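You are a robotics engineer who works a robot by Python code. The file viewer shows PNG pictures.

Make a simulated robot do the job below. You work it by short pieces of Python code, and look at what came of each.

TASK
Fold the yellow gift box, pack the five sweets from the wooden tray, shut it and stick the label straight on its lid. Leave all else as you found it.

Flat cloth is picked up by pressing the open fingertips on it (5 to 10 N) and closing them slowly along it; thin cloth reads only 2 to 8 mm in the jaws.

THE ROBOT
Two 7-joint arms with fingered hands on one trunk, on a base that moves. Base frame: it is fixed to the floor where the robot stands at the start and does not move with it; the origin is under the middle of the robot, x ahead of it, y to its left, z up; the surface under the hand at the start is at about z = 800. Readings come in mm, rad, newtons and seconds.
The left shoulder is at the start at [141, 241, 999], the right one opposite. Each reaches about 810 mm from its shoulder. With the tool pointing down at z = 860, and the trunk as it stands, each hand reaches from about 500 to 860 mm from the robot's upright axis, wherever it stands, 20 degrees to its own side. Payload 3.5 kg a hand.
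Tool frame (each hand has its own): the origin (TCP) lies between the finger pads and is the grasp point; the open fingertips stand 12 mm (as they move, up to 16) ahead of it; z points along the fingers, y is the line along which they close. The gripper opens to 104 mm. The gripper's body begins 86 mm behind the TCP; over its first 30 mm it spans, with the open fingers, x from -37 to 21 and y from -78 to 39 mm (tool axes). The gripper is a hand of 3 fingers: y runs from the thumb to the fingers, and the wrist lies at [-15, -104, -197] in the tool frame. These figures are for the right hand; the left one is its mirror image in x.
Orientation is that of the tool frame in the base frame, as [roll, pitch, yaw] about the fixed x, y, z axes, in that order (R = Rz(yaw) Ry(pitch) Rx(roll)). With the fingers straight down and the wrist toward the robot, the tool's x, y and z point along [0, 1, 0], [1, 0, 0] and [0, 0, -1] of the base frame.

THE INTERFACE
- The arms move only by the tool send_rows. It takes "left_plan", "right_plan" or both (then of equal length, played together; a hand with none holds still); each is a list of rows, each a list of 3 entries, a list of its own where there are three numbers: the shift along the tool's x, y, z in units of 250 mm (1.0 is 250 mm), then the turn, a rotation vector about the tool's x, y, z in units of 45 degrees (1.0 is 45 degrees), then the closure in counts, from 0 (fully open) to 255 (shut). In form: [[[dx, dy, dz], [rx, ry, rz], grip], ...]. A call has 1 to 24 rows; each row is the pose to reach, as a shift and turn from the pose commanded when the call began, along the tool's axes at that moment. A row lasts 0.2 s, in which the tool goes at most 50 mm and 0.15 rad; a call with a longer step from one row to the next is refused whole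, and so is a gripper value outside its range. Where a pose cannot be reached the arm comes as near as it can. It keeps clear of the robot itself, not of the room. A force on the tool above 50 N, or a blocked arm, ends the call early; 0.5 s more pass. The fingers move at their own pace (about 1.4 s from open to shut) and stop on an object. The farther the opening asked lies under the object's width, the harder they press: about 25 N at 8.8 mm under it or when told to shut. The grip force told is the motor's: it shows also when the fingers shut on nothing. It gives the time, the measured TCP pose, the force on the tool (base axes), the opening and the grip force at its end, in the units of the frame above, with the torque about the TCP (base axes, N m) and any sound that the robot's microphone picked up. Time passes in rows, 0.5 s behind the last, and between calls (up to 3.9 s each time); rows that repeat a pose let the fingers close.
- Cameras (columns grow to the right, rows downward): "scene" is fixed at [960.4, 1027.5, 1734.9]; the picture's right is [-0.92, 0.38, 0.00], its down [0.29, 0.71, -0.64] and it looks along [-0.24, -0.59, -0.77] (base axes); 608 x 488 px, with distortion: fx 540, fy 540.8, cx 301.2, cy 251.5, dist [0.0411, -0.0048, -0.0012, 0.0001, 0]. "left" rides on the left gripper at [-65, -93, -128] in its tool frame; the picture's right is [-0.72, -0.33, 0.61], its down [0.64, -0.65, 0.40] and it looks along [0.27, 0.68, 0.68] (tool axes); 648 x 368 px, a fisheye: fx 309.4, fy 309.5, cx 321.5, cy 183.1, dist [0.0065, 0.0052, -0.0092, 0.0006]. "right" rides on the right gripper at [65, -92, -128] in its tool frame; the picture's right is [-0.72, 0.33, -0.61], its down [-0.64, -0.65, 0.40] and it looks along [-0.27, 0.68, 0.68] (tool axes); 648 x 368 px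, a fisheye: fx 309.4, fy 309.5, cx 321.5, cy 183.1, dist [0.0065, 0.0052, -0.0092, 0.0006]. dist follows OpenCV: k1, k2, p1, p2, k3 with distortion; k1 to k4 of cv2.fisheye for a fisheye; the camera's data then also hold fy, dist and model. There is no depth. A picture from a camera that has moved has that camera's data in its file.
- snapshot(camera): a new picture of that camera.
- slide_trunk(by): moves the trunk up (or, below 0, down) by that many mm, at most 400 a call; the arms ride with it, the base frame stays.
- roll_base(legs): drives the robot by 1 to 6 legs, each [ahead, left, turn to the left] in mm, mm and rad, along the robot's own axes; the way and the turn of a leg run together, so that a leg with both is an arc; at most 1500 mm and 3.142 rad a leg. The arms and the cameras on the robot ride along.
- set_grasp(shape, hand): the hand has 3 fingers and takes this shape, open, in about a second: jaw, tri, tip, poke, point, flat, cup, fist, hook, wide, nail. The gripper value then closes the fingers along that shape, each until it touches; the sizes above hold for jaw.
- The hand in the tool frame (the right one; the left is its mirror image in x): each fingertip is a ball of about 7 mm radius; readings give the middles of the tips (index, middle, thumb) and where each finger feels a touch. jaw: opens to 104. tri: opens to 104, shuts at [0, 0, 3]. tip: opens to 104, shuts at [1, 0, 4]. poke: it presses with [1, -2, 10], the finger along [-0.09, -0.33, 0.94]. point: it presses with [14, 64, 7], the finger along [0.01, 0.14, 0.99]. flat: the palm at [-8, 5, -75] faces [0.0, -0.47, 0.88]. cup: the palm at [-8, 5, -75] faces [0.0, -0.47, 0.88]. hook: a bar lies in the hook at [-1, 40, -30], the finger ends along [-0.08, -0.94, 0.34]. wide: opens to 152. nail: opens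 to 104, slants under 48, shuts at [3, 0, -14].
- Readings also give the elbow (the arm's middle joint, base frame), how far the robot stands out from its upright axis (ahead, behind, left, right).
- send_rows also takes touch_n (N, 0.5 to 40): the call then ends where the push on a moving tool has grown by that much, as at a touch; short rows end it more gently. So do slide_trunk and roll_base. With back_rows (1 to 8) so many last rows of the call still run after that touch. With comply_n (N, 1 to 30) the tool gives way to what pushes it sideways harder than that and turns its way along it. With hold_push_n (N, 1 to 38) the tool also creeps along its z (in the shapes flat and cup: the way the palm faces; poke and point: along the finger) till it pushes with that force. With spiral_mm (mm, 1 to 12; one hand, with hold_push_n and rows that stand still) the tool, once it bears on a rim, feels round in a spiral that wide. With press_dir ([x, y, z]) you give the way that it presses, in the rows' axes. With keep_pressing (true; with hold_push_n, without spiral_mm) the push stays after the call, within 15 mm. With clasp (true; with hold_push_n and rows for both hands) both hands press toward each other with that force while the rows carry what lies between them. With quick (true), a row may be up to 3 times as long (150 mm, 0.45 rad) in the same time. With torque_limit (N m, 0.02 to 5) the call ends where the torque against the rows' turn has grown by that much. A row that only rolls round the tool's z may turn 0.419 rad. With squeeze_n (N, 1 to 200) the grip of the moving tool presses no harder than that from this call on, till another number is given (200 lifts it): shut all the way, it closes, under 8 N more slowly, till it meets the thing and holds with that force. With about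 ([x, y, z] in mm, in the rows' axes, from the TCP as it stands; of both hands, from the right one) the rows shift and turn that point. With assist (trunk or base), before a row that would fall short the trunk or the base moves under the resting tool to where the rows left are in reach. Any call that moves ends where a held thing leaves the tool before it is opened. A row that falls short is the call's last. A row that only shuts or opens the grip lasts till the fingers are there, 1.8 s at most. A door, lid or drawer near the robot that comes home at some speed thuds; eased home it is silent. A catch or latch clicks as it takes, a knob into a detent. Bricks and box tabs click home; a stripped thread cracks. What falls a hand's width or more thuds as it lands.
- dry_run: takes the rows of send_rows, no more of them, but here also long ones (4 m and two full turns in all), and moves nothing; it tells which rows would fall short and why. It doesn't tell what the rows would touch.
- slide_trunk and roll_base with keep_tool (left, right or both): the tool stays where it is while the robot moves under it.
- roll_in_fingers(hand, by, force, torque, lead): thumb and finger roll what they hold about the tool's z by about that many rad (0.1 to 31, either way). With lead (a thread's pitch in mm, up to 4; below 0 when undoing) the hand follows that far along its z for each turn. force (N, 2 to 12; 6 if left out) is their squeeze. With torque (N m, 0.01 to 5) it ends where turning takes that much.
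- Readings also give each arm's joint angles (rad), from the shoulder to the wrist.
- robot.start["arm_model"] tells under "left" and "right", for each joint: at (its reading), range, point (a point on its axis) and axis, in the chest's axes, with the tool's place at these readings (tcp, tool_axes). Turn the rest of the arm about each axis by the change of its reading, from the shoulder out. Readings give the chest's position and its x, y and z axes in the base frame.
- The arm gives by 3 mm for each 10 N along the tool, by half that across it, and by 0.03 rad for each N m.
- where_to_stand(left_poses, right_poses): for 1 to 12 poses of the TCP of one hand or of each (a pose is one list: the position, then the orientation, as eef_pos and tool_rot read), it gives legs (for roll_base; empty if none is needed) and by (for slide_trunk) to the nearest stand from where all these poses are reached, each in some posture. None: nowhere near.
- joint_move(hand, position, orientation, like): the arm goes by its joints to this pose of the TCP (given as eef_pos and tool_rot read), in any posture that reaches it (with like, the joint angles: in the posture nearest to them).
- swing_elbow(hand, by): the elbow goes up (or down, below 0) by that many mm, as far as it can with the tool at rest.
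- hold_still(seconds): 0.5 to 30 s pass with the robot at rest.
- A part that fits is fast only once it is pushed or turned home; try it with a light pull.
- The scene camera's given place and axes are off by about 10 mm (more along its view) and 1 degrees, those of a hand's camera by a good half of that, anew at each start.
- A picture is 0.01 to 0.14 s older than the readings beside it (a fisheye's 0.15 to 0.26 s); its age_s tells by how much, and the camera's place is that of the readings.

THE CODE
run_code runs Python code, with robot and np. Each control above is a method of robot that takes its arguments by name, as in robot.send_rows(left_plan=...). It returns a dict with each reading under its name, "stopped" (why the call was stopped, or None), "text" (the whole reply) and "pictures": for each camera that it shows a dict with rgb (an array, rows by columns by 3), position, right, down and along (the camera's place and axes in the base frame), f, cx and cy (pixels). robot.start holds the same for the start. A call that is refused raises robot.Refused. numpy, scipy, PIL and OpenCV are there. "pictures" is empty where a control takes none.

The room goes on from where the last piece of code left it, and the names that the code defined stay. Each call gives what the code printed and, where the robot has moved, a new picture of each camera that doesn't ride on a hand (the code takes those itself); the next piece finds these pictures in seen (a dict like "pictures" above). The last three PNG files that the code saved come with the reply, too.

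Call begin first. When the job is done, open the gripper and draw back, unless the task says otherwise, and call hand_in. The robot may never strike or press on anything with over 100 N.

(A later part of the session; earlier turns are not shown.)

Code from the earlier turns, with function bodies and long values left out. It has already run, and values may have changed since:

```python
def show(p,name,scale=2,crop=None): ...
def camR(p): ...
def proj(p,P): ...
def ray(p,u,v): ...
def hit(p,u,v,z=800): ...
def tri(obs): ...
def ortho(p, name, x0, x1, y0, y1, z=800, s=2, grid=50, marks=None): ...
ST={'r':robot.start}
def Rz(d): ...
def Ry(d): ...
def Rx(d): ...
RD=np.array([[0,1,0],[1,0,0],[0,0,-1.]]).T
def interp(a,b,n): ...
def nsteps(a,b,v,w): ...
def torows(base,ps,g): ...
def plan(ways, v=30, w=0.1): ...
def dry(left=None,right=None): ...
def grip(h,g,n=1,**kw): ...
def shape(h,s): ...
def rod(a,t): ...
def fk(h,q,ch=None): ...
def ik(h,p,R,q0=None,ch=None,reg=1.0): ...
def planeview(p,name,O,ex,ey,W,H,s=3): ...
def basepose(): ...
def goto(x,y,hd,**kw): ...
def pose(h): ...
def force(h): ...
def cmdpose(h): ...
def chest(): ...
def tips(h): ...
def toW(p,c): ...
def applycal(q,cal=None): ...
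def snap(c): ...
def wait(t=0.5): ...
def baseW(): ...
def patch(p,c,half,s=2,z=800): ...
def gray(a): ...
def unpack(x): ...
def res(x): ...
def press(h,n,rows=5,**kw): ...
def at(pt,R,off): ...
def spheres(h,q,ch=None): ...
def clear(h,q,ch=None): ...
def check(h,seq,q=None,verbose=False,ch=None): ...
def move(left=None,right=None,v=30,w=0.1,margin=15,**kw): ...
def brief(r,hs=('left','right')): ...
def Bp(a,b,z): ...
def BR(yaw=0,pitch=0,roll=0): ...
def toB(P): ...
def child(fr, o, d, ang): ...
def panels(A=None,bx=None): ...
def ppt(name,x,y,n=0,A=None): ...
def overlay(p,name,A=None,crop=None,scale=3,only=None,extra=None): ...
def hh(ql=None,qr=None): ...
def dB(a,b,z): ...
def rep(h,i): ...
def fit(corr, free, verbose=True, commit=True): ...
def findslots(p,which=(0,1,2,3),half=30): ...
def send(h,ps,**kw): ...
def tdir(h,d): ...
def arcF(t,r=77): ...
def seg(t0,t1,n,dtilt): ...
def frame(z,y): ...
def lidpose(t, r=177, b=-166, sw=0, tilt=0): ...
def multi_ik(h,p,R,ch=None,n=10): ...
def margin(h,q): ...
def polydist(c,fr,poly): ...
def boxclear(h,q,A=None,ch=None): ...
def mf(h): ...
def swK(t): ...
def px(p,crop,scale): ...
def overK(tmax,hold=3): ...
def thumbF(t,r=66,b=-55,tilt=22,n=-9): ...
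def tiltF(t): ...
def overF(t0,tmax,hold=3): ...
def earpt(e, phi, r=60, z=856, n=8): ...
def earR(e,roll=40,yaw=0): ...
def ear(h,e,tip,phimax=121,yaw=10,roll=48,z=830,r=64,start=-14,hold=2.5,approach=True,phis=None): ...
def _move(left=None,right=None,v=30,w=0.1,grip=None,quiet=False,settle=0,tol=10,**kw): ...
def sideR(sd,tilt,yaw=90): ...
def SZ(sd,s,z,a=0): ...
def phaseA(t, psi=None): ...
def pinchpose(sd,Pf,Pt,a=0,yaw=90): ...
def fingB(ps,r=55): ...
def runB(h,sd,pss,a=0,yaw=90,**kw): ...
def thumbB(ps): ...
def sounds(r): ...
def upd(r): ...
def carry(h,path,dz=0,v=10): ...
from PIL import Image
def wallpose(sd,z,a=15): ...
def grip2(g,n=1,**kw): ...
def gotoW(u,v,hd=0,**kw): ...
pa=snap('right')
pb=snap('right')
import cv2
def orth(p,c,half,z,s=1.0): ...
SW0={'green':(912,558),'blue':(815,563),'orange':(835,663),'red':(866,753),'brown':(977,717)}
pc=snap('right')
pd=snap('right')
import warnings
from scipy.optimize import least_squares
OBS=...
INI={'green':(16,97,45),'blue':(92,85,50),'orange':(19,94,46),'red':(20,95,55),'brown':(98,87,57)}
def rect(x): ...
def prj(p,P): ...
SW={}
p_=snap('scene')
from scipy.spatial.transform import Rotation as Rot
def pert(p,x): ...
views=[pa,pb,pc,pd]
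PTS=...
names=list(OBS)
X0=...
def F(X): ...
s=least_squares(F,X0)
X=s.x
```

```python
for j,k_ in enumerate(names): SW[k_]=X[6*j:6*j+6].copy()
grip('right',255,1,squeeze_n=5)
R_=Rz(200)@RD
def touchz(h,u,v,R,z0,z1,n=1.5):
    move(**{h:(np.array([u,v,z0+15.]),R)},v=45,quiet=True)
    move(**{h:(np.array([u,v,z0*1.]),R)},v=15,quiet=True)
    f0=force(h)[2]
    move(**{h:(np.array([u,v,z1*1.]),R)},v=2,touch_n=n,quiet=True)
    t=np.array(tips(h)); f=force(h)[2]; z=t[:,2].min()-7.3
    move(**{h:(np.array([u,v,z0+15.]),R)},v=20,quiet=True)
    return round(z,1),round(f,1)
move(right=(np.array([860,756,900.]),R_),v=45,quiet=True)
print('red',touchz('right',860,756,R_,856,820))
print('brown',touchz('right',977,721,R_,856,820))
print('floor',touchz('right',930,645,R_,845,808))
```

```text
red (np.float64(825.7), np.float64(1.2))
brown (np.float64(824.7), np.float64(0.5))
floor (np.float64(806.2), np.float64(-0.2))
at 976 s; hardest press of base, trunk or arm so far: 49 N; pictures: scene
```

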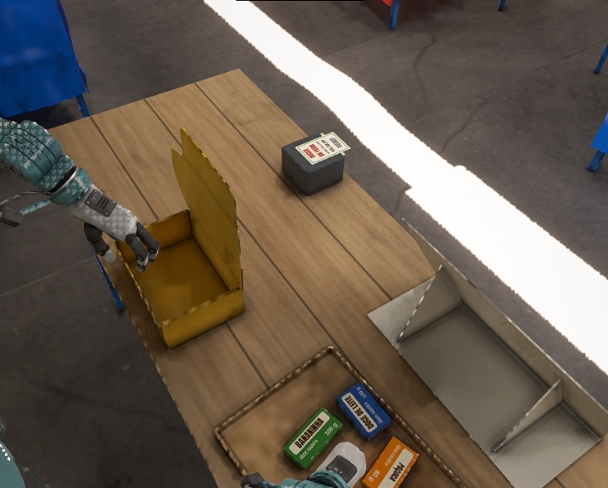

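```python
HT={'red':825.7,'brown':824.7}
for k_ in ['orange','blue','green']:
    z,f=touchz('right',*SW[k_][:2],R_,852,818,2.0); HT[k_]=z; print(k_,z,f)
_F=F
def F2(X): return np.concatenate([_F(X),[(X[6*j+2]-HT[k_])/0.5 for j,k_ in enumerate(names)]])
s=least_squares(F2,X); X=s.x
print(np.sqrt(np.mean(s.fun**2))); print(dict(zip(names,X[:30].reshape(5,6).round(1).tolist()))); print(X[30:54].reshape(4,6).round(2)); print(X[54:].reshape(-1,3).round(1))
for j,k_ in enumerate(names): SW[k_]=X[6*j:6*j+6].copy()
```

```text
orange 823.5 0.2
blue 826.3 1.1
green 824.9 -0.3
0.9362184912454187
{'red': [862.6, 756.6, 825.6, 21.0, 97.5, 52.7], 'brown': [977.0, 722.0, 824.6, 100.7, 89.1, 56.0], 'orange': [831.8, 664.9, 823.5, 20.2, 94.7, 47.5], 'green': [911.7, 556.4, 825.0, 16.4, 98.0, 44.4], 'blue': [812.0, 562.6, 826.3, 93.8, 85.5, 53.1]}
[[-0.9  0.3  0.4  0.4 -0.4  0.3]
 [ 0.1  0.8 -0.5  0.3 -0.4 -0.5]
 [ 0.2 -1.5  0.4  0.   0.  -0.1]
 [ 0.6  0.4  0.3  0.3  0.2  0.4]]
[[ 786.1  421.2  806.9]
 [ 744.2  826.7  827.6]
 [1046.9  453.   806.5]
 [ 679.5  393.8  802.2]
 [ 666.8  812.   802. ]
 [ 887.9  253.7  800.1]
 [1050.6  254.9  800. ]]
at 991 s; hardest press of base, trunk or arm so far: 49 N; pictures: scene
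```

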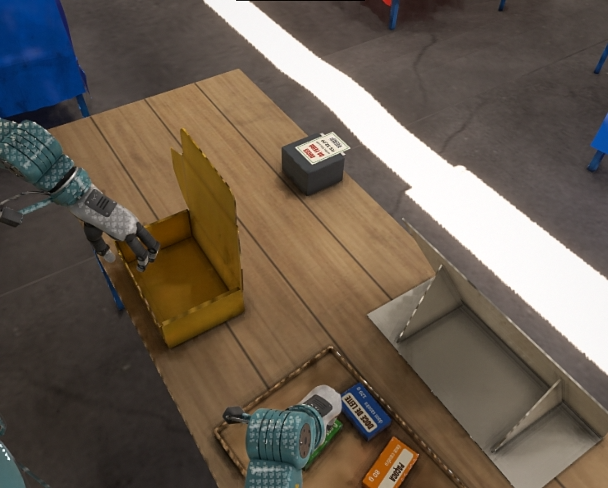

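```python
move(right=(np.array([900,600,930.]),Rz(240)@RD),left=(np.array([1130,-90,1020.]),Rz(200)@RD),v=45,w=0.14,quiet=True)
gotoW(1425,345,180); print(baseW())
def swpose(k_,mode,z):
    u,v,_,y,L,W=SW[k_]
    yaw=(y+270) if mode=='w' else (y+180)
    return np.array([u,v,z*1.]),Rz(yaw)@RD
def gfor(gap): return int(np.clip((103.7-gap)/0.41,0,255))
grip('right',gfor(44+24),1,squeeze_n=10)
move(right=swpose('green','w',870),v=40,w=0.14,quiet=True); wait(0.5)
pr=snap('right')
def drawsw(p,name,extra=(),scale=2):
    im=np.array(Image.fromarray(p['rgb']).resize((p['rgb'].shape[1]*scale,p['rgb'].shape[0]*scale),Image.BICUBIC))
    for k_,x in SW.items():
        C=rect(x); pts=np.concatenate([np.linspace(C[i],C[(i+1)%4],8) for i in range(4)])
        q=(prj(p,pts)+.5)*scale-.5
        if np.all(np.isfinite(q)) and np.abs(q).max()<5000: cv2.polylines(im,[q.round().astype('i4')],True,(0,255,255),1)
    for P in extra:
        q=(prj(p,P)[0]+.5)*scale-.5; cv2.circle(im,tuple(int(t) for t in q.round()),4,(255,0,255),1)
    Image.fromarray(im).save(name)
drawsw(pr,'r.png',[np.array([t[0],t[1],825]) for t in tips('right')]); print(np.round(tips('right'),1))
```

```text
[1340.9, 590.8, -2.96] None
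[1424.3  344.  -179.8]
[[927.5 519.6 866.1]
 [911.3 513.7 865.2]
 [898.4 596.9 866.7]]
at 999 s; hardest press of base, trunk or arm so far: 49 N; pictures: scene, r.png
```

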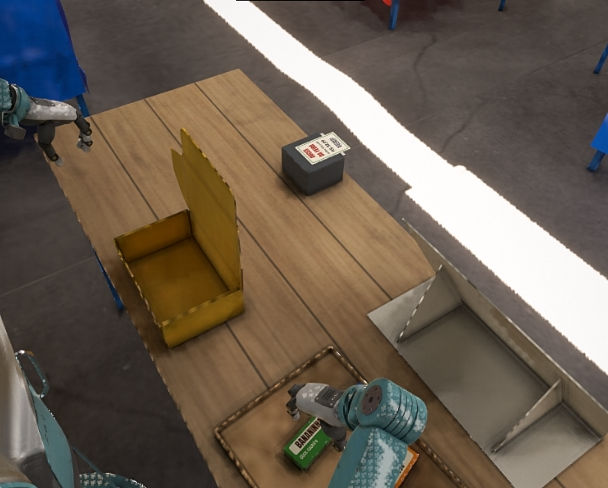

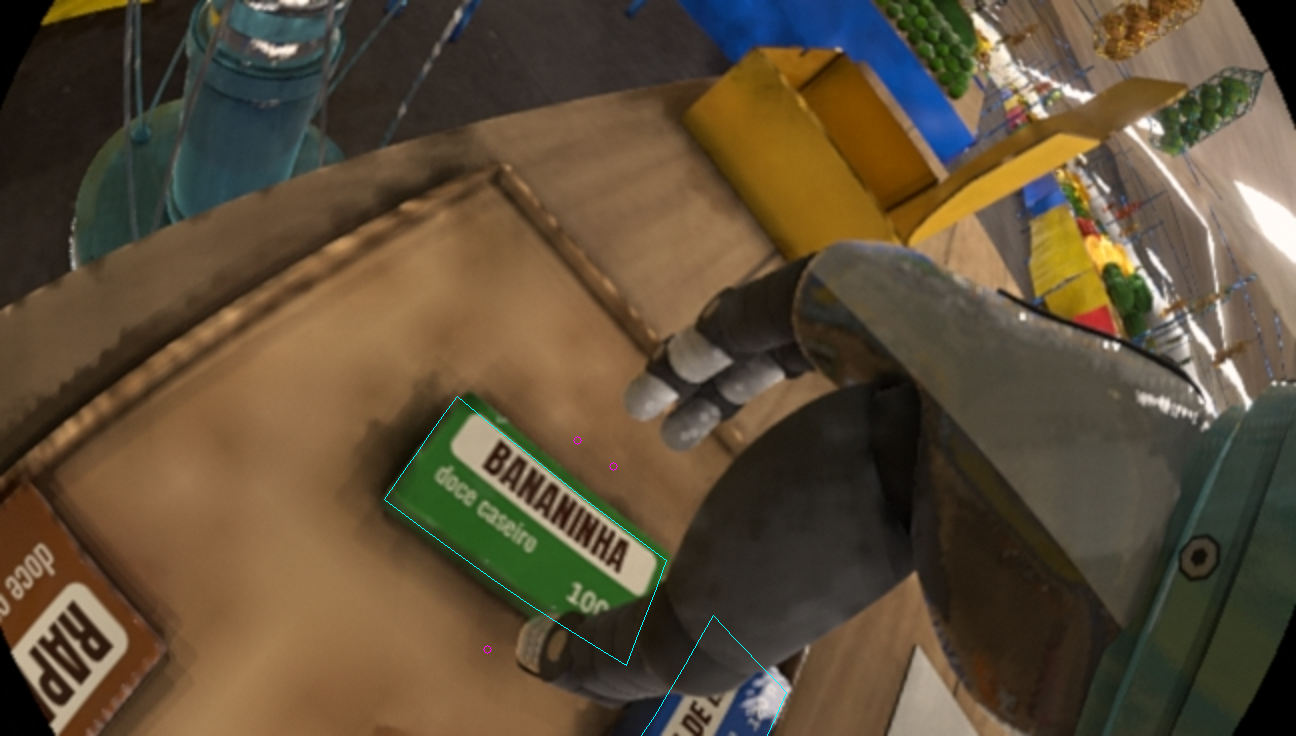

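```python
SW['green'][1]-=3
def pick(k_,mode,z=820,sq=9):
    move(right=swpose(k_,mode,840),v=25,quiet=True)
    move(right=swpose(k_,mode,z),v=5,touch_n=4,quiet=True)
    print('down',pose('right')[0].round(1),force('right').round(1))
    r=grip('right',255,2,squeeze_n=sq)
    print('gap',ST['right_finger_gap'],ST['right_grasp_force'],force('right').round(1),ST['right_touch'])
    move(right=swpose(k_,mode,z+15),v=8,quiet=True)
    move(right=swpose(k_,mode,930),v=30,quiet=True)
    print('gap',ST['right_finger_gap'],ST['right_grasp_force'],force('right').round(1))
pick('green','w')
pr=snap('right'); show(pr,'r.png',scale=2)
```

```text
down [913.9 550.4 818.4] [-0.5 -0.5  0.5]
Traceback (most recent call last):
  File "code117", line 11, in <module>
    pick('green','w')
    ~~~~^^^^^^^^^^^^^
  File "code117", line 7, in pick
    print('gap',ST['right_finger_gap'],ST['right_grasp_force'],force('right').round(1),ST['right_touch'])
                ~~^^^^^^^^^^^^^^^^^^^^
KeyError: 'right_finger_gap'
at 1003 s; hardest press of base, trunk or arm so far: 49 N; pictures: scene
```

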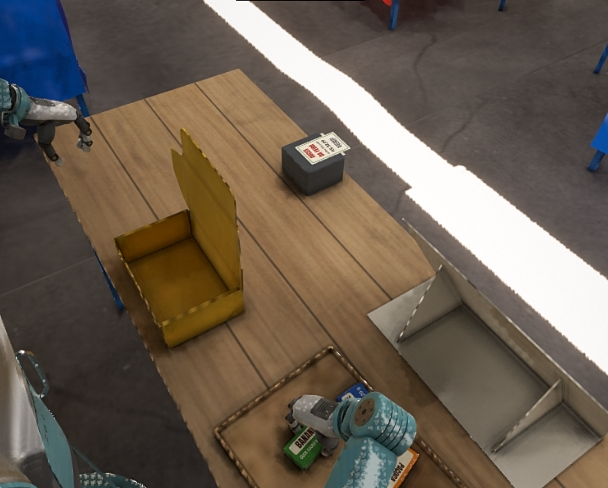

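```python
print(list(ST.keys())); S_=lambda: ST[list(ST.keys())[0]]
print([k for k in S_().keys() if 'right' in k])
def gs(h): 
    s=S_(); return s[h+'_finger_gap'],s[h+'_grasp_force'],force(h).round(1)
print(gs('right'),pose('right')[0])
move(right=swpose('green','w',835),v=8,quiet=True)
move(right=swpose('green','w',930),v=30,quiet=True); print(gs('right'),pose('right')[0])
pr=snap('right'); show(pr,'r.png',scale=2)
```

```text
['r']
['right_eef_pos', 'right_tool_rot', 'right_contact_force', 'right_mean force', 'right_ft_torque', 'right_finger_gap', 'right_grasp_force', 'right_shape', 'right_fingertips', 'right_touch', 'right_joint angles', 'right_elbow', "right joints allow a turn about the tool's z of"]
(42.4, 9.2, array([-0.3,  0.2, -0.5])) [913.7 550.3 818.8]
(41.3, 9.5, array([0. , 0.2, 0.2])) [911.3 552.2 928.8]
at 1005 s; hardest press of base, trunk or arm so far: 49 N; pictures: scene, r.png
```

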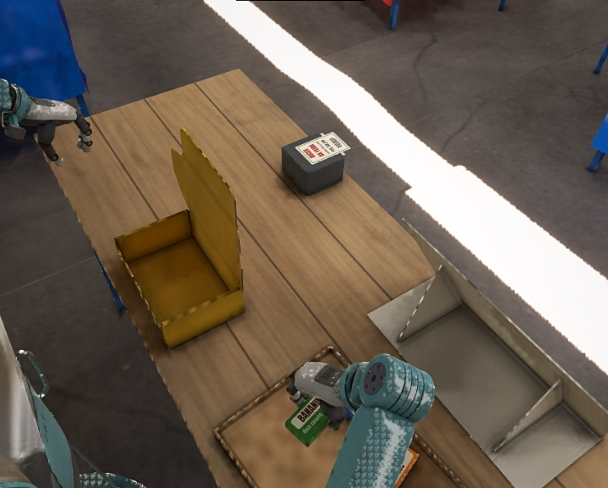

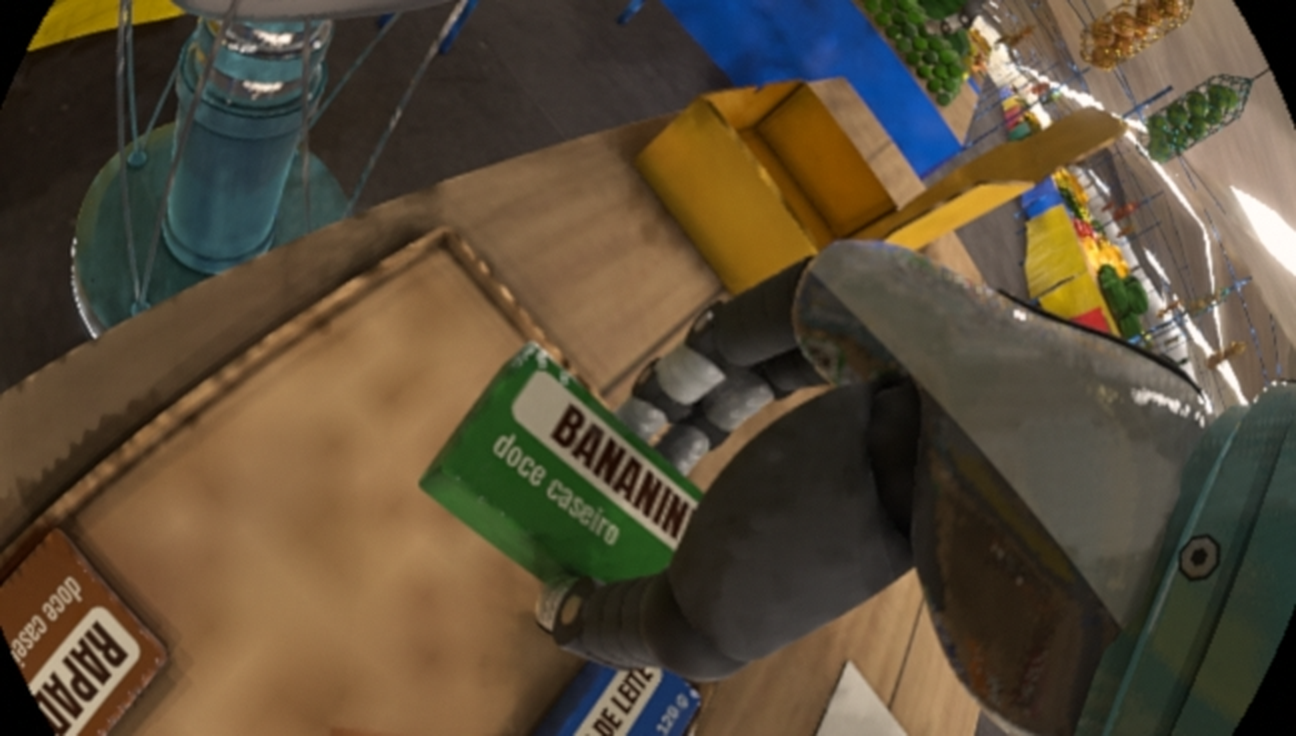

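```python
def place(a,b,yaw,zf,W,open_by=12):
    R=BR(yaw)
    move(right=(Bp(-15,-230,930),BR(max(yaw,45))),v=45,w=0.14,quiet=True)
    move(right=(Bp(a-5,b,925),R),v=35,w=0.14,quiet=True)
    move(right=(Bp(a,b,zf+22),R),v=15,quiet=True)
    print('above',toB(pose('right')[0]).round(1),gs('right'))
    move(right=(Bp(a,b,zf-5),R),v=2.5,touch_n=3,quiet=True)
    print('down',toB(pose('right')[0]).round(1),gs('right'))
    grip('right',gfor(W+open_by),2)
    P,_=cmdpose('right')
    move(right=(P+[0,0,25],R),v=8,quiet=True); print('up',gs('right'))
    move(right=(Bp(a-5,b,925),R),v=30,quiet=True)
print(BR(90).round(2))
place(2,55,90,815,44)
pr=snap('right'); overlay(pr,'r.png',scale=2)
```

```text
[[ 1. -0.  0.]
 [-0. -1.  0.]
 [ 0.  0. -1.]]
Traceback (most recent call last):
  File "code119", line 14, in <module>
    place(2,55,90,815,44)
    ~~~~~^^^^^^^^^^^^^^^^
  File "code119", line 4, in place
    move(right=(Bp(a-5,b,925),R),v=35,w=0.14,quiet=True)
    ~~~~^^^^^^^^^^^^^^^^^^^^^^^^^^^^^^^^^^^^^^^^^^^^^^^^
  File "code23", line 32, in move
    return _move(left=left,right=right,v=v,w=w,**kw)
  File "code64", line 12, in _move
    if 'every row is in reach' not in d['text']: raise RuntimeError('dry: '+d['text'])
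                                                 ^^^^^^^^^^^^^^^^^^^^^^^^^^^^^^^^^^^^^
RuntimeError: dry: right hand would fall short: row 9 (row 9: joint 2 at its end (1 is at the shoulder); short by 4.0 mm and 0.0 rad; the last pose is in reach with the trunk moved by -100.0 mm; with assist the robot looks for a place from which the rows are in reach)
right fingertips at the last pose, as now bent (base frame): [[956.0, 213.0, 918.0], [939.0, 211.0, 918.0], [941.0, 270.0, 919.0]]
at 1007 s; hardest press of base, trunk or arm so far: 49 N; pictures: scene
```

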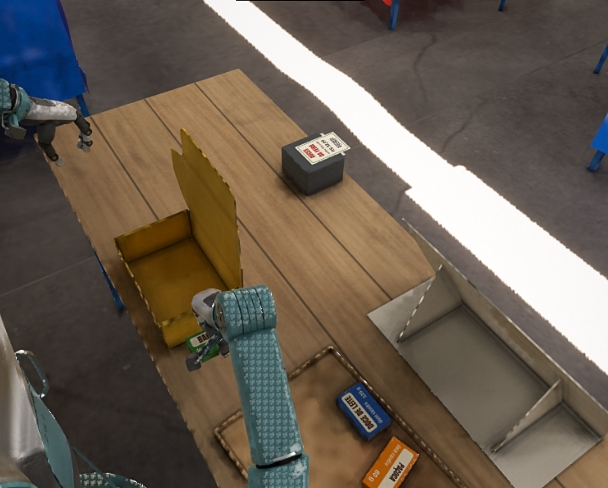

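```python
def place(a,b,yaw,zf,W,open_by=12):
    R=BR(yaw)
    move(right=(Bp(a-5,b,925),R),v=35,w=0.14,quiet=True)
    move(right=(Bp(a,b,zf+22),R),v=15,quiet=True)
    print('above',toB(pose('right')[0]).round(1),gs('right'))
    move(right=(Bp(a,b,zf-5),R),v=2.5,touch_n=3,quiet=True)
    print('down',toB(pose('right')[0]).round(1),gs('right'))
    grip('right',gfor(W+open_by),2)
    P,_=cmdpose('right')
    move(right=(P+[0,0,25],R),v=8,quiet=True); print('up',gs('right'))
    move(right=(Bp(a-5,b,925),R),v=30,quiet=True)
gotoW(1440,130,180)
place(2,55,90,815,44)
pr=snap('right'); overlay(pr,'r.png',scale=2)
```

```text
[1395.1, 382.5, -2.961] None
above [ -0.   58.3 836.7] (41.3, 9.1, array([ 0.7,  1.2, -1.6]))
down [  0.4  55.2 816.8] (41.5, 9.4, array([ 0.2, -0.4,  0.9]))
up (57.8, 0.0, array([0.3, 0.4, 0.2]))
at 1017 s; hardest press of base, trunk or arm so far: 49 N; pictures: scene, r.png
```

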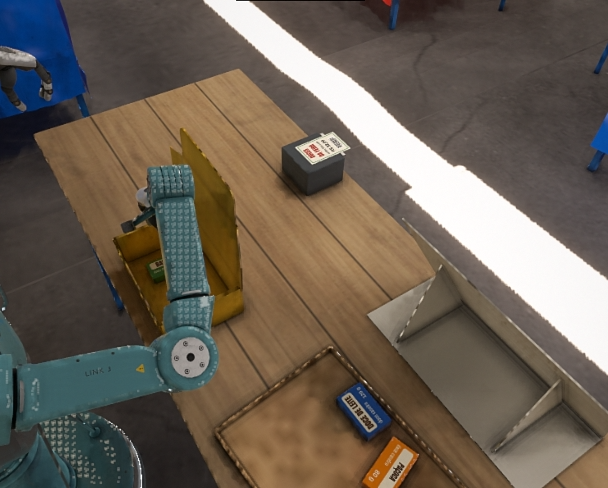

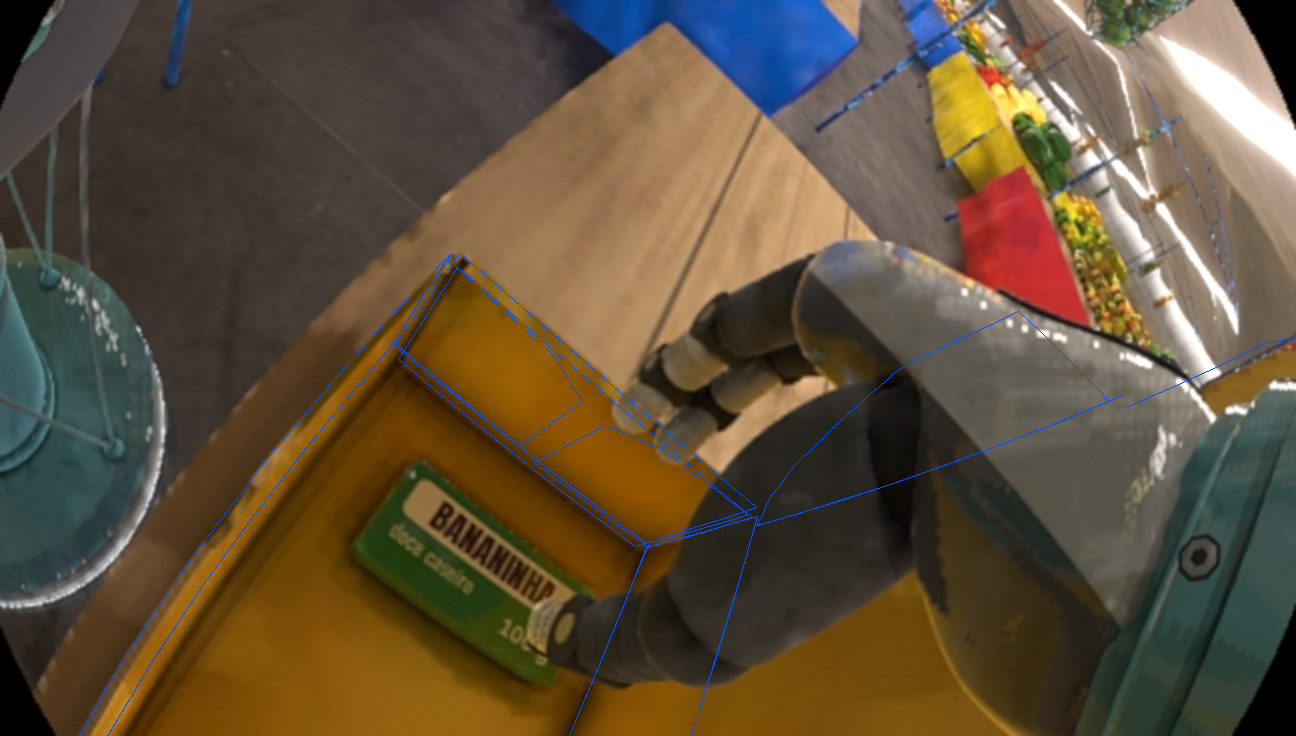

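```python
def hover(k_,mode,gap,bv=345):
    move(right=(Bp(-15,0,935),BR(80)),v=40,w=0.14,quiet=True)
    gotoW(1425,bv,180)
    P,R=swpose(k_,mode,930)
    move(right=(P,R),v=45,w=0.14,quiet=True)
    grip('right',gfor(gap),1)
    move(right=swpose(k_,mode,865),v=25,quiet=True); wait(0.5)
    pr=snap('right'); drawsw(pr,'r.png',[np.array([t[0],t[1],825]) for t in tips('right')]); print(pose('right')[0].round(1),swpose(k_,mode,865)[0].round(1))
    return pr
del SW['green']
pr=hover('orange','w',47+12,380)
```

```text
[1335.8, 628.1, -2.958] None
[832.5 666.4 864.3] [831.8 664.9 865. ]
at 1025 s; hardest press of base, trunk or arm so far: 49 N; pictures: scene, r.png
```

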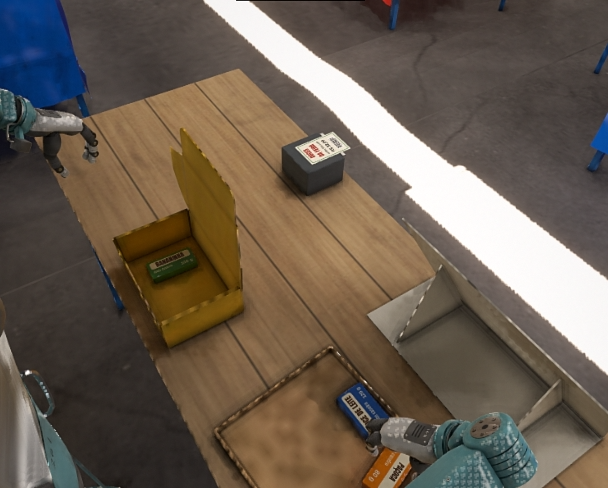

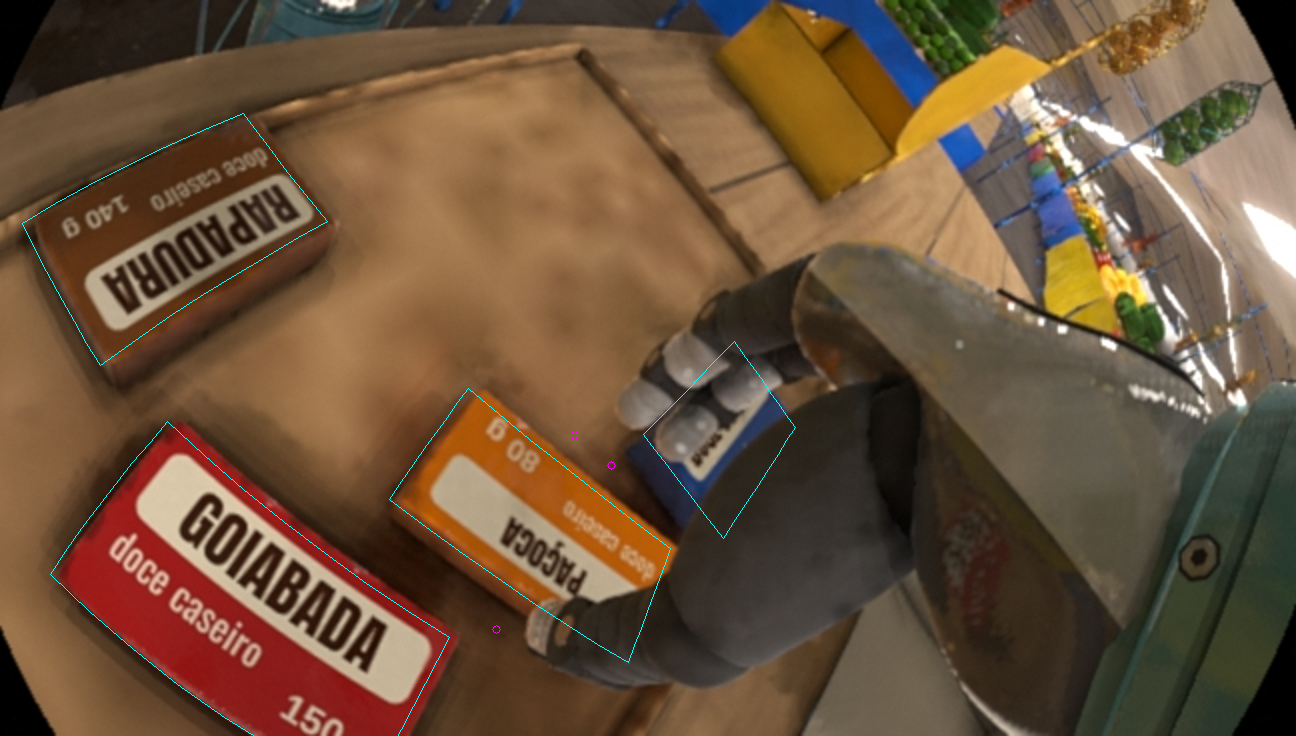

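```python
for k_ in SW: SW[k_][0]-=1.5; SW[k_][1]-=3
def pick(k_,mode,z=820.5,sq=9):
    move(right=swpose(k_,mode,845),v=15,quiet=True)
    move(right=swpose(k_,mode,z),v=5,touch_n=4,quiet=True)
    print('down',pose('right')[0].round(1),force('right').round(1))
    if pose('right')[0][2]>z+3: raise RuntimeError('blocked')
    grip('right',255,2,squeeze_n=sq); print(gs('right'))
    move(right=swpose(k_,mode,z+15),v=8,quiet=True)
    move(right=swpose(k_,mode,930),v=30,quiet=True); print(gs('right'))
    if gs('right')[0]<30: raise RuntimeError('empty')
    del SW[k_]
def tobox(yaw=90,bv=130):
    b=baseW()
    move(right=(Bp(-15,-30-(b[1]-bv),930),BR(yaw)),v=45,w=0.14,quiet=True)
    gotoW(1440,bv,180)
pick('orange','w'); tobox(); place(2,-50,90,815,47,10)
wait(0.5); pr=snap('right'); overlay(pr,'r.png',scale=2); ortho(pr,'o1.png',870,1070,-10,260,821,3.5,grid=25)
print(Bp(0,0,0))
```

```text
down [830.1 662.  821.6] [0.2 0.4 0.1]
(44.6, 8.9, array([-0. , -0.1,  0.3]))
(44.7, 9.2, array([ 1.2, -0.2,  0.1]))
[1394.4, 382.2, -2.974] None
above [  1.1 -51.  836.9] (44.9, 9.3, array([-0.6, -0.3, -0.4]))
down [  1.8 -47.9 818.8] (45.1, 9.0, array([0.1, 0.7, 0.9]))
up (57.6, 0.1, array([ 0. , -0.5,  0.4]))
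[968.9 124.3   0. ]
at 1045 s; hardest press of base, trunk or arm so far: 49 N; pictures: scene, r.png, o1.png
```

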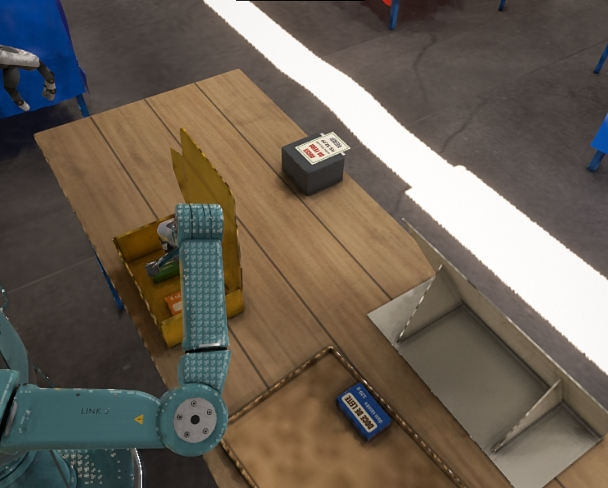

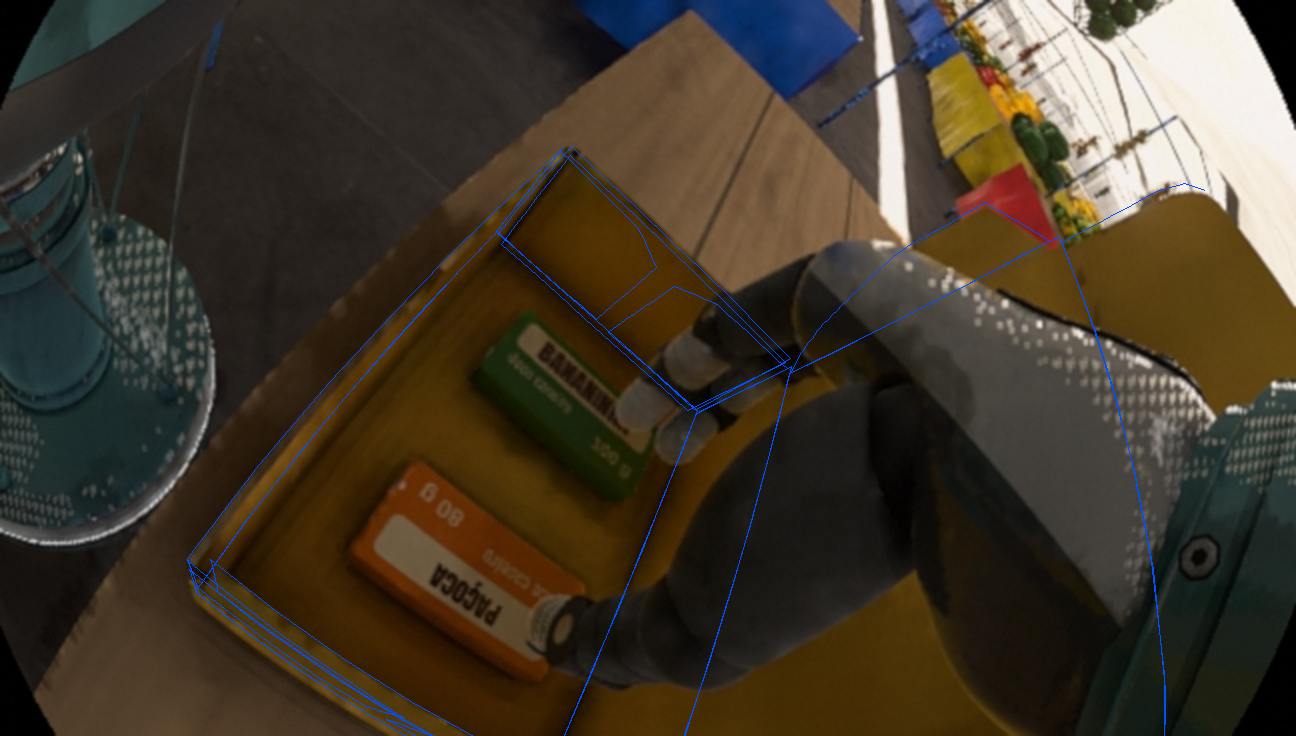

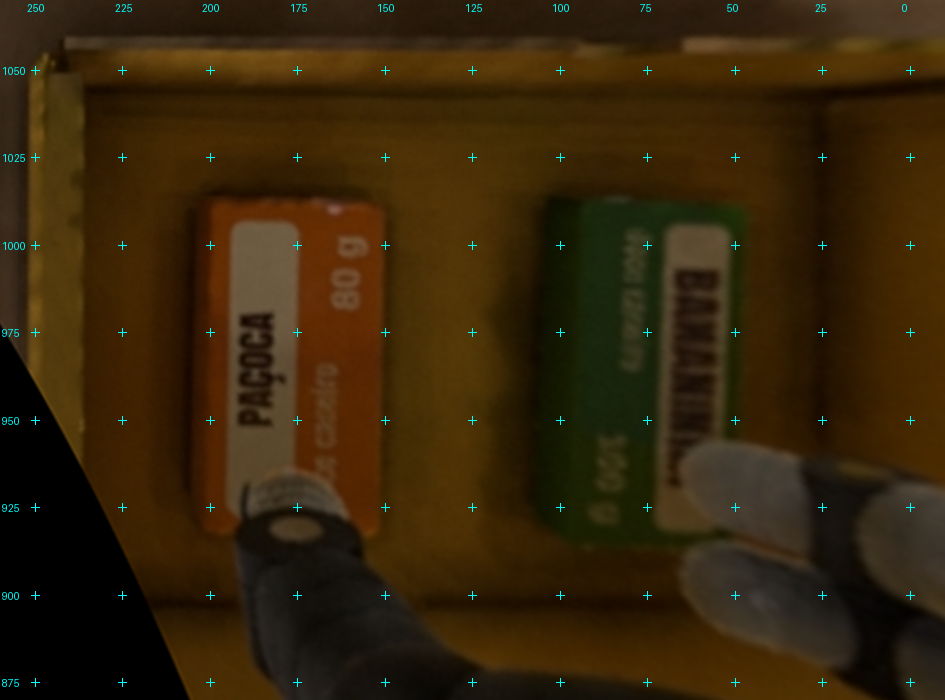

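```python
pr=hover('blue','l',103,345)
```

```text
[1341.8, 598.1, -2.964] None
[811.2 559.6 864.3] [810.5 559.6 865. ]
at 1053 s; hardest press of base, trunk or arm so far: 49 N; pictures: scene, r.png
```

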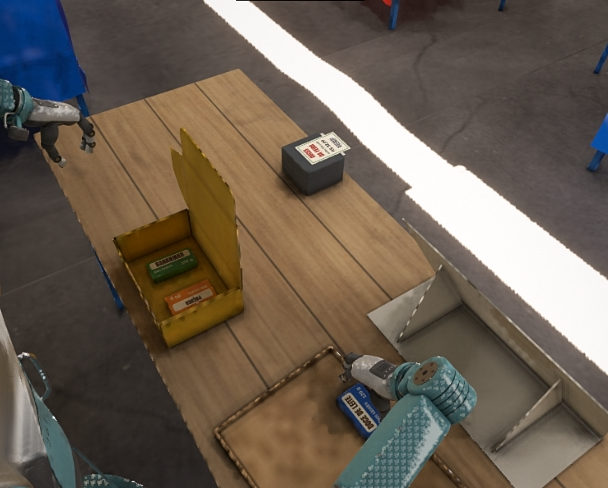

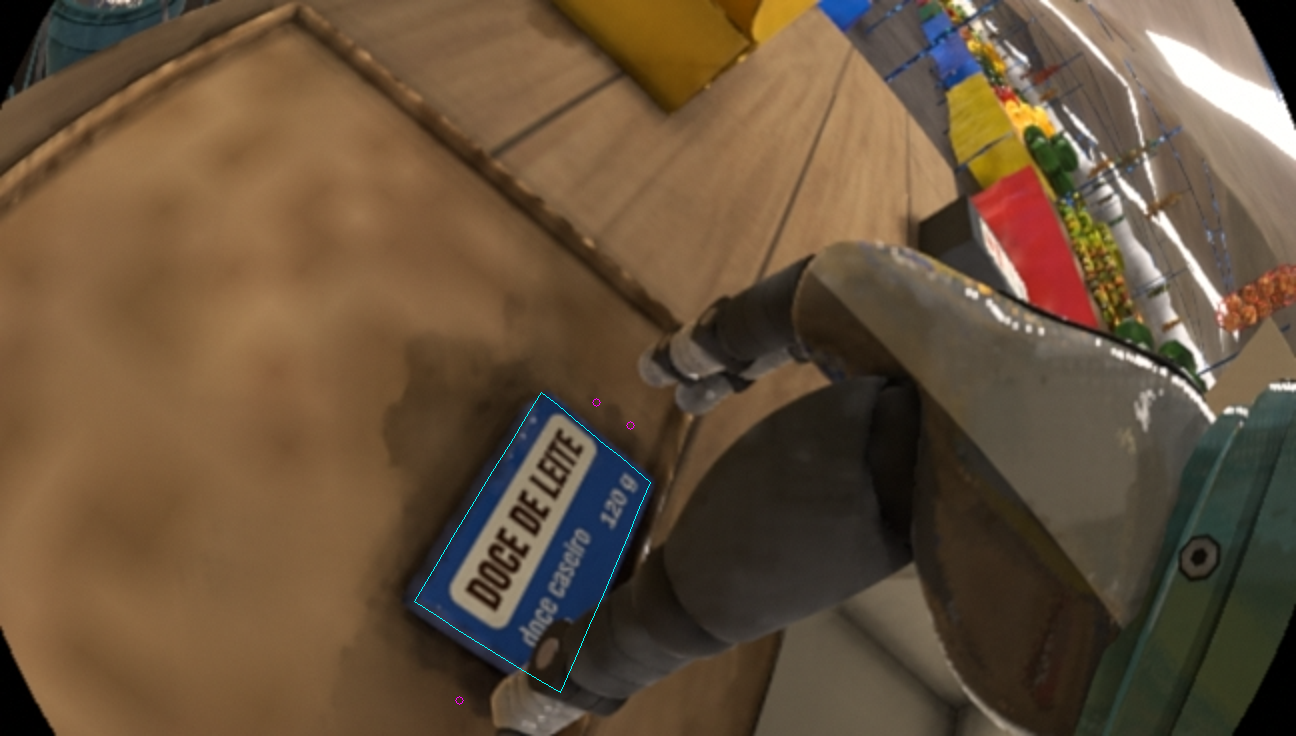

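```python
pick('blue','l',820); tobox(60)
move(right=(Bp(-8,2,925),BR(0)),v=35,w=0.14,quiet=True)
move(right=(Bp(-2,2,848),BR(0)),v=15,quiet=True); wait(0.5)
print(toB(pose('right')[0]).round(1),gs('right'))
pr=snap('right'); overlay(pr,'r.png',scale=2)
ortho(pr,'o1.png',890,1050,30,220,821,4.5,grid=25); ortho(pr,'o2.png',890,1050,30,220,854,4.5,grid=25)
```

```text
down [812.5 558.9 821. ] [ 0.3 -1.   1.2]
(89.9, 9.0, array([-0.5,  0.1,  0.4]))
(89.9, 9.1, array([-0.2,  0.5, -0.4]))
[1397.0, 385.7, -2.961] None
[ -1.8   2.9 849.7] (89.9, 9.3, array([-0.3, -0.5, -1.1]))
at 1068 s; hardest press of base, trunk or arm so far: 49 N; pictures: scene, r.png, o1.png, o2.png
```

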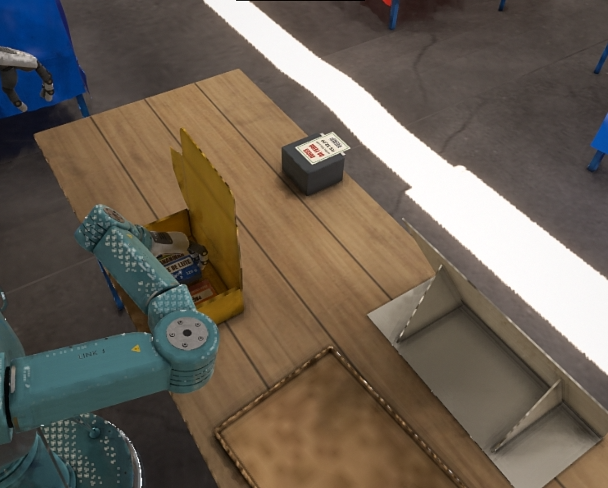

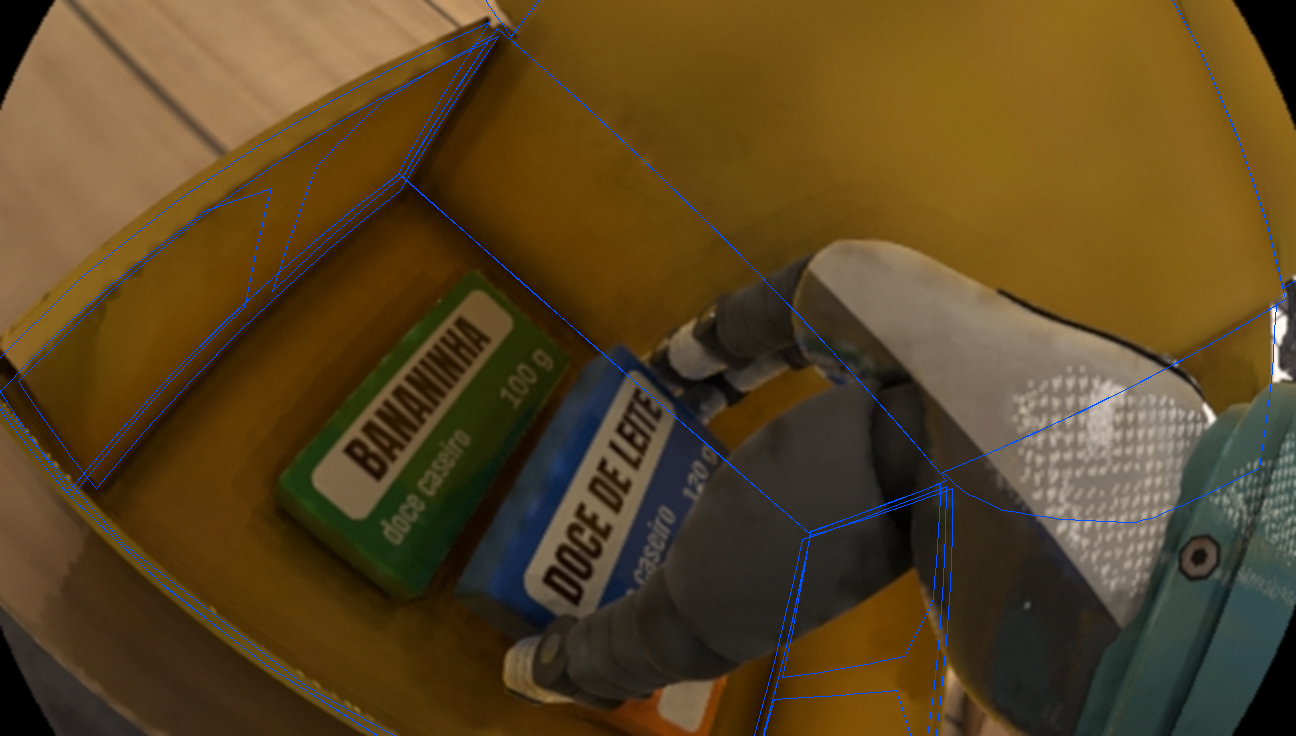

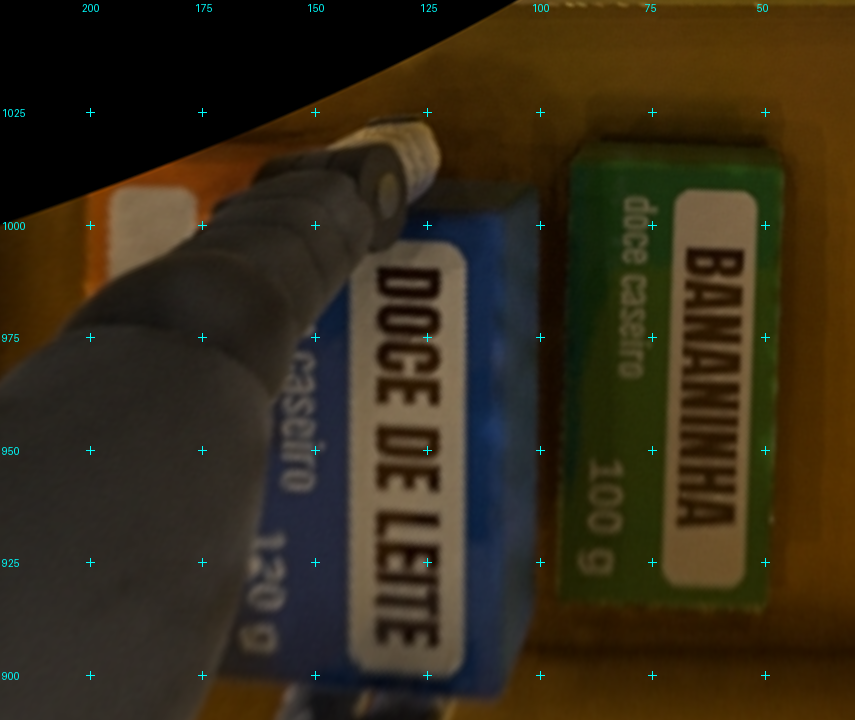

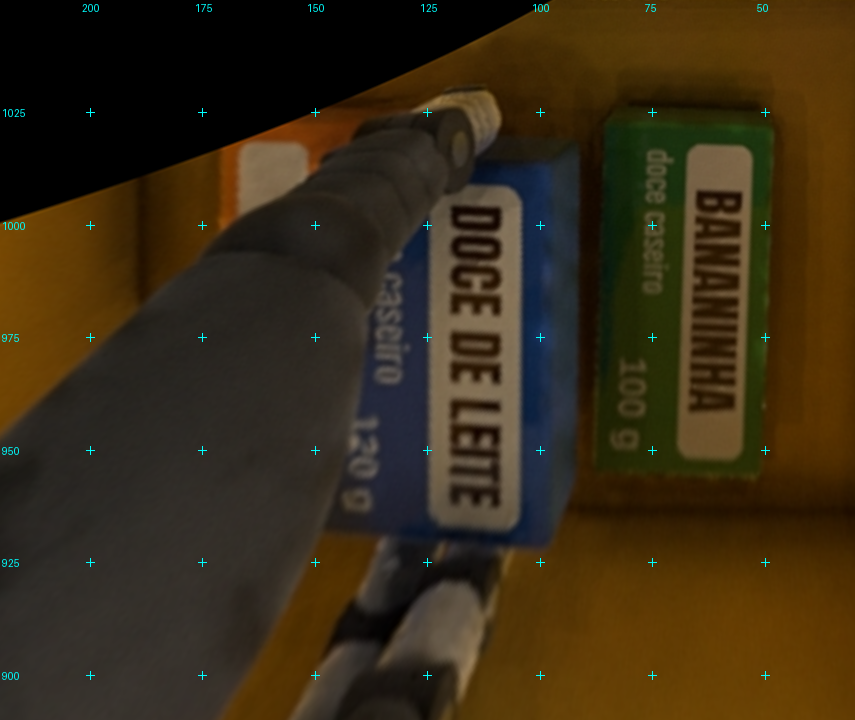

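```python
move(right=(Bp(0,2.5,841),BR(0)),v=8,quiet=True)
move(right=(Bp(0,2.5,811),BR(0)),v=2.5,touch_n=3,quiet=True)
print(toB(pose('right')[0]).round(1),gs('right')); wait(0.5)
pr=snap('right'); show(pr,'r.png',scale=2)
```

```text
[ -0.5   2.5 831.2] (89.9, 8.8, array([ 0.4, -0.2, -0.4]))
at 1071 s; hardest press of base, trunk or arm so far: 49 N; pictures: scene, r.png
```

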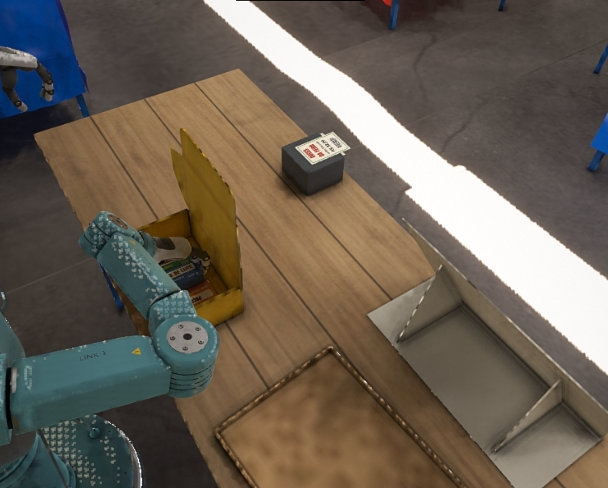

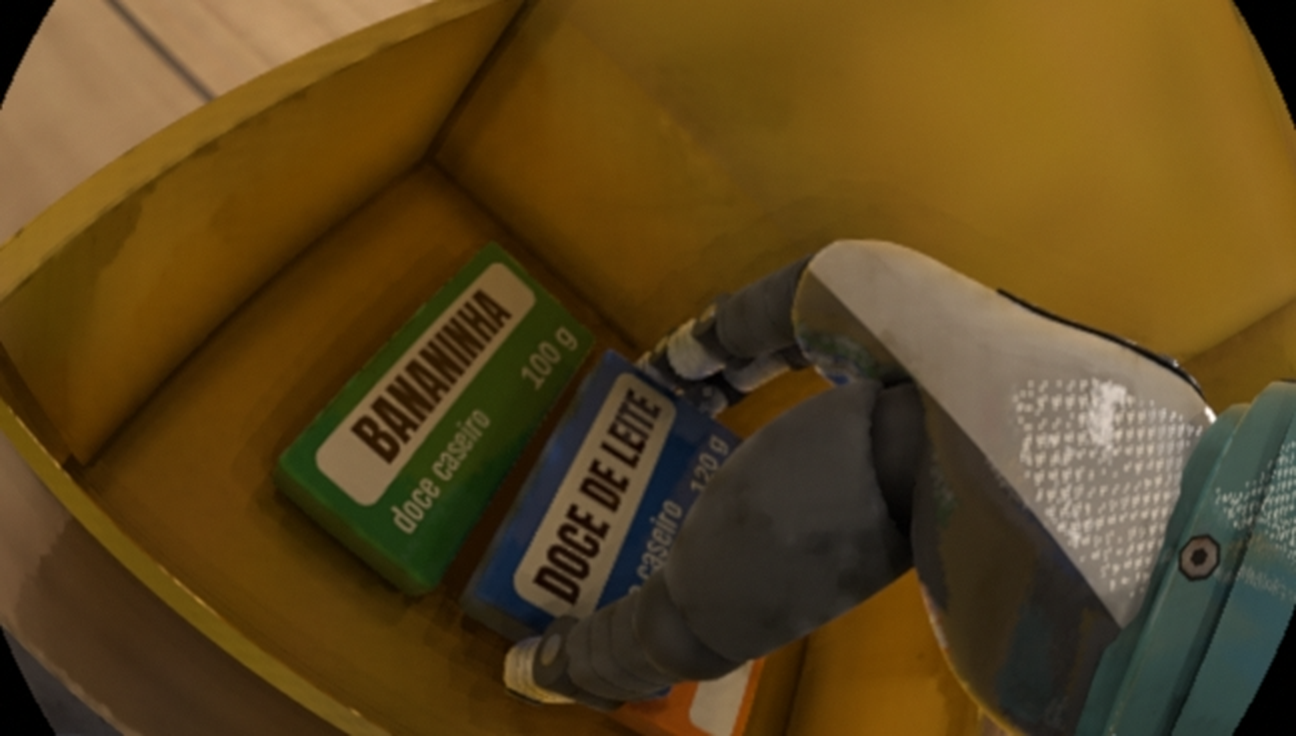

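```python
move(right=(Bp(0,9,830),BR(0)),v=3,quiet=True)
move(right=(Bp(0,9,811),BR(0)),v=2.5,touch_n=3,quiet=True)
print(toB(pose('right')[0]).round(1),gs('right')); wait(0.5)
pr=snap('right'); show(pr,'r.png',scale=2)
```

```text
[  1.3   9.1 819.2] (89.8, 8.4, array([ 1. , -0.9, -0.5]))
at 1074 s; hardest press of base, trunk or arm so far: 49 N; pictures: scene, r.png
```

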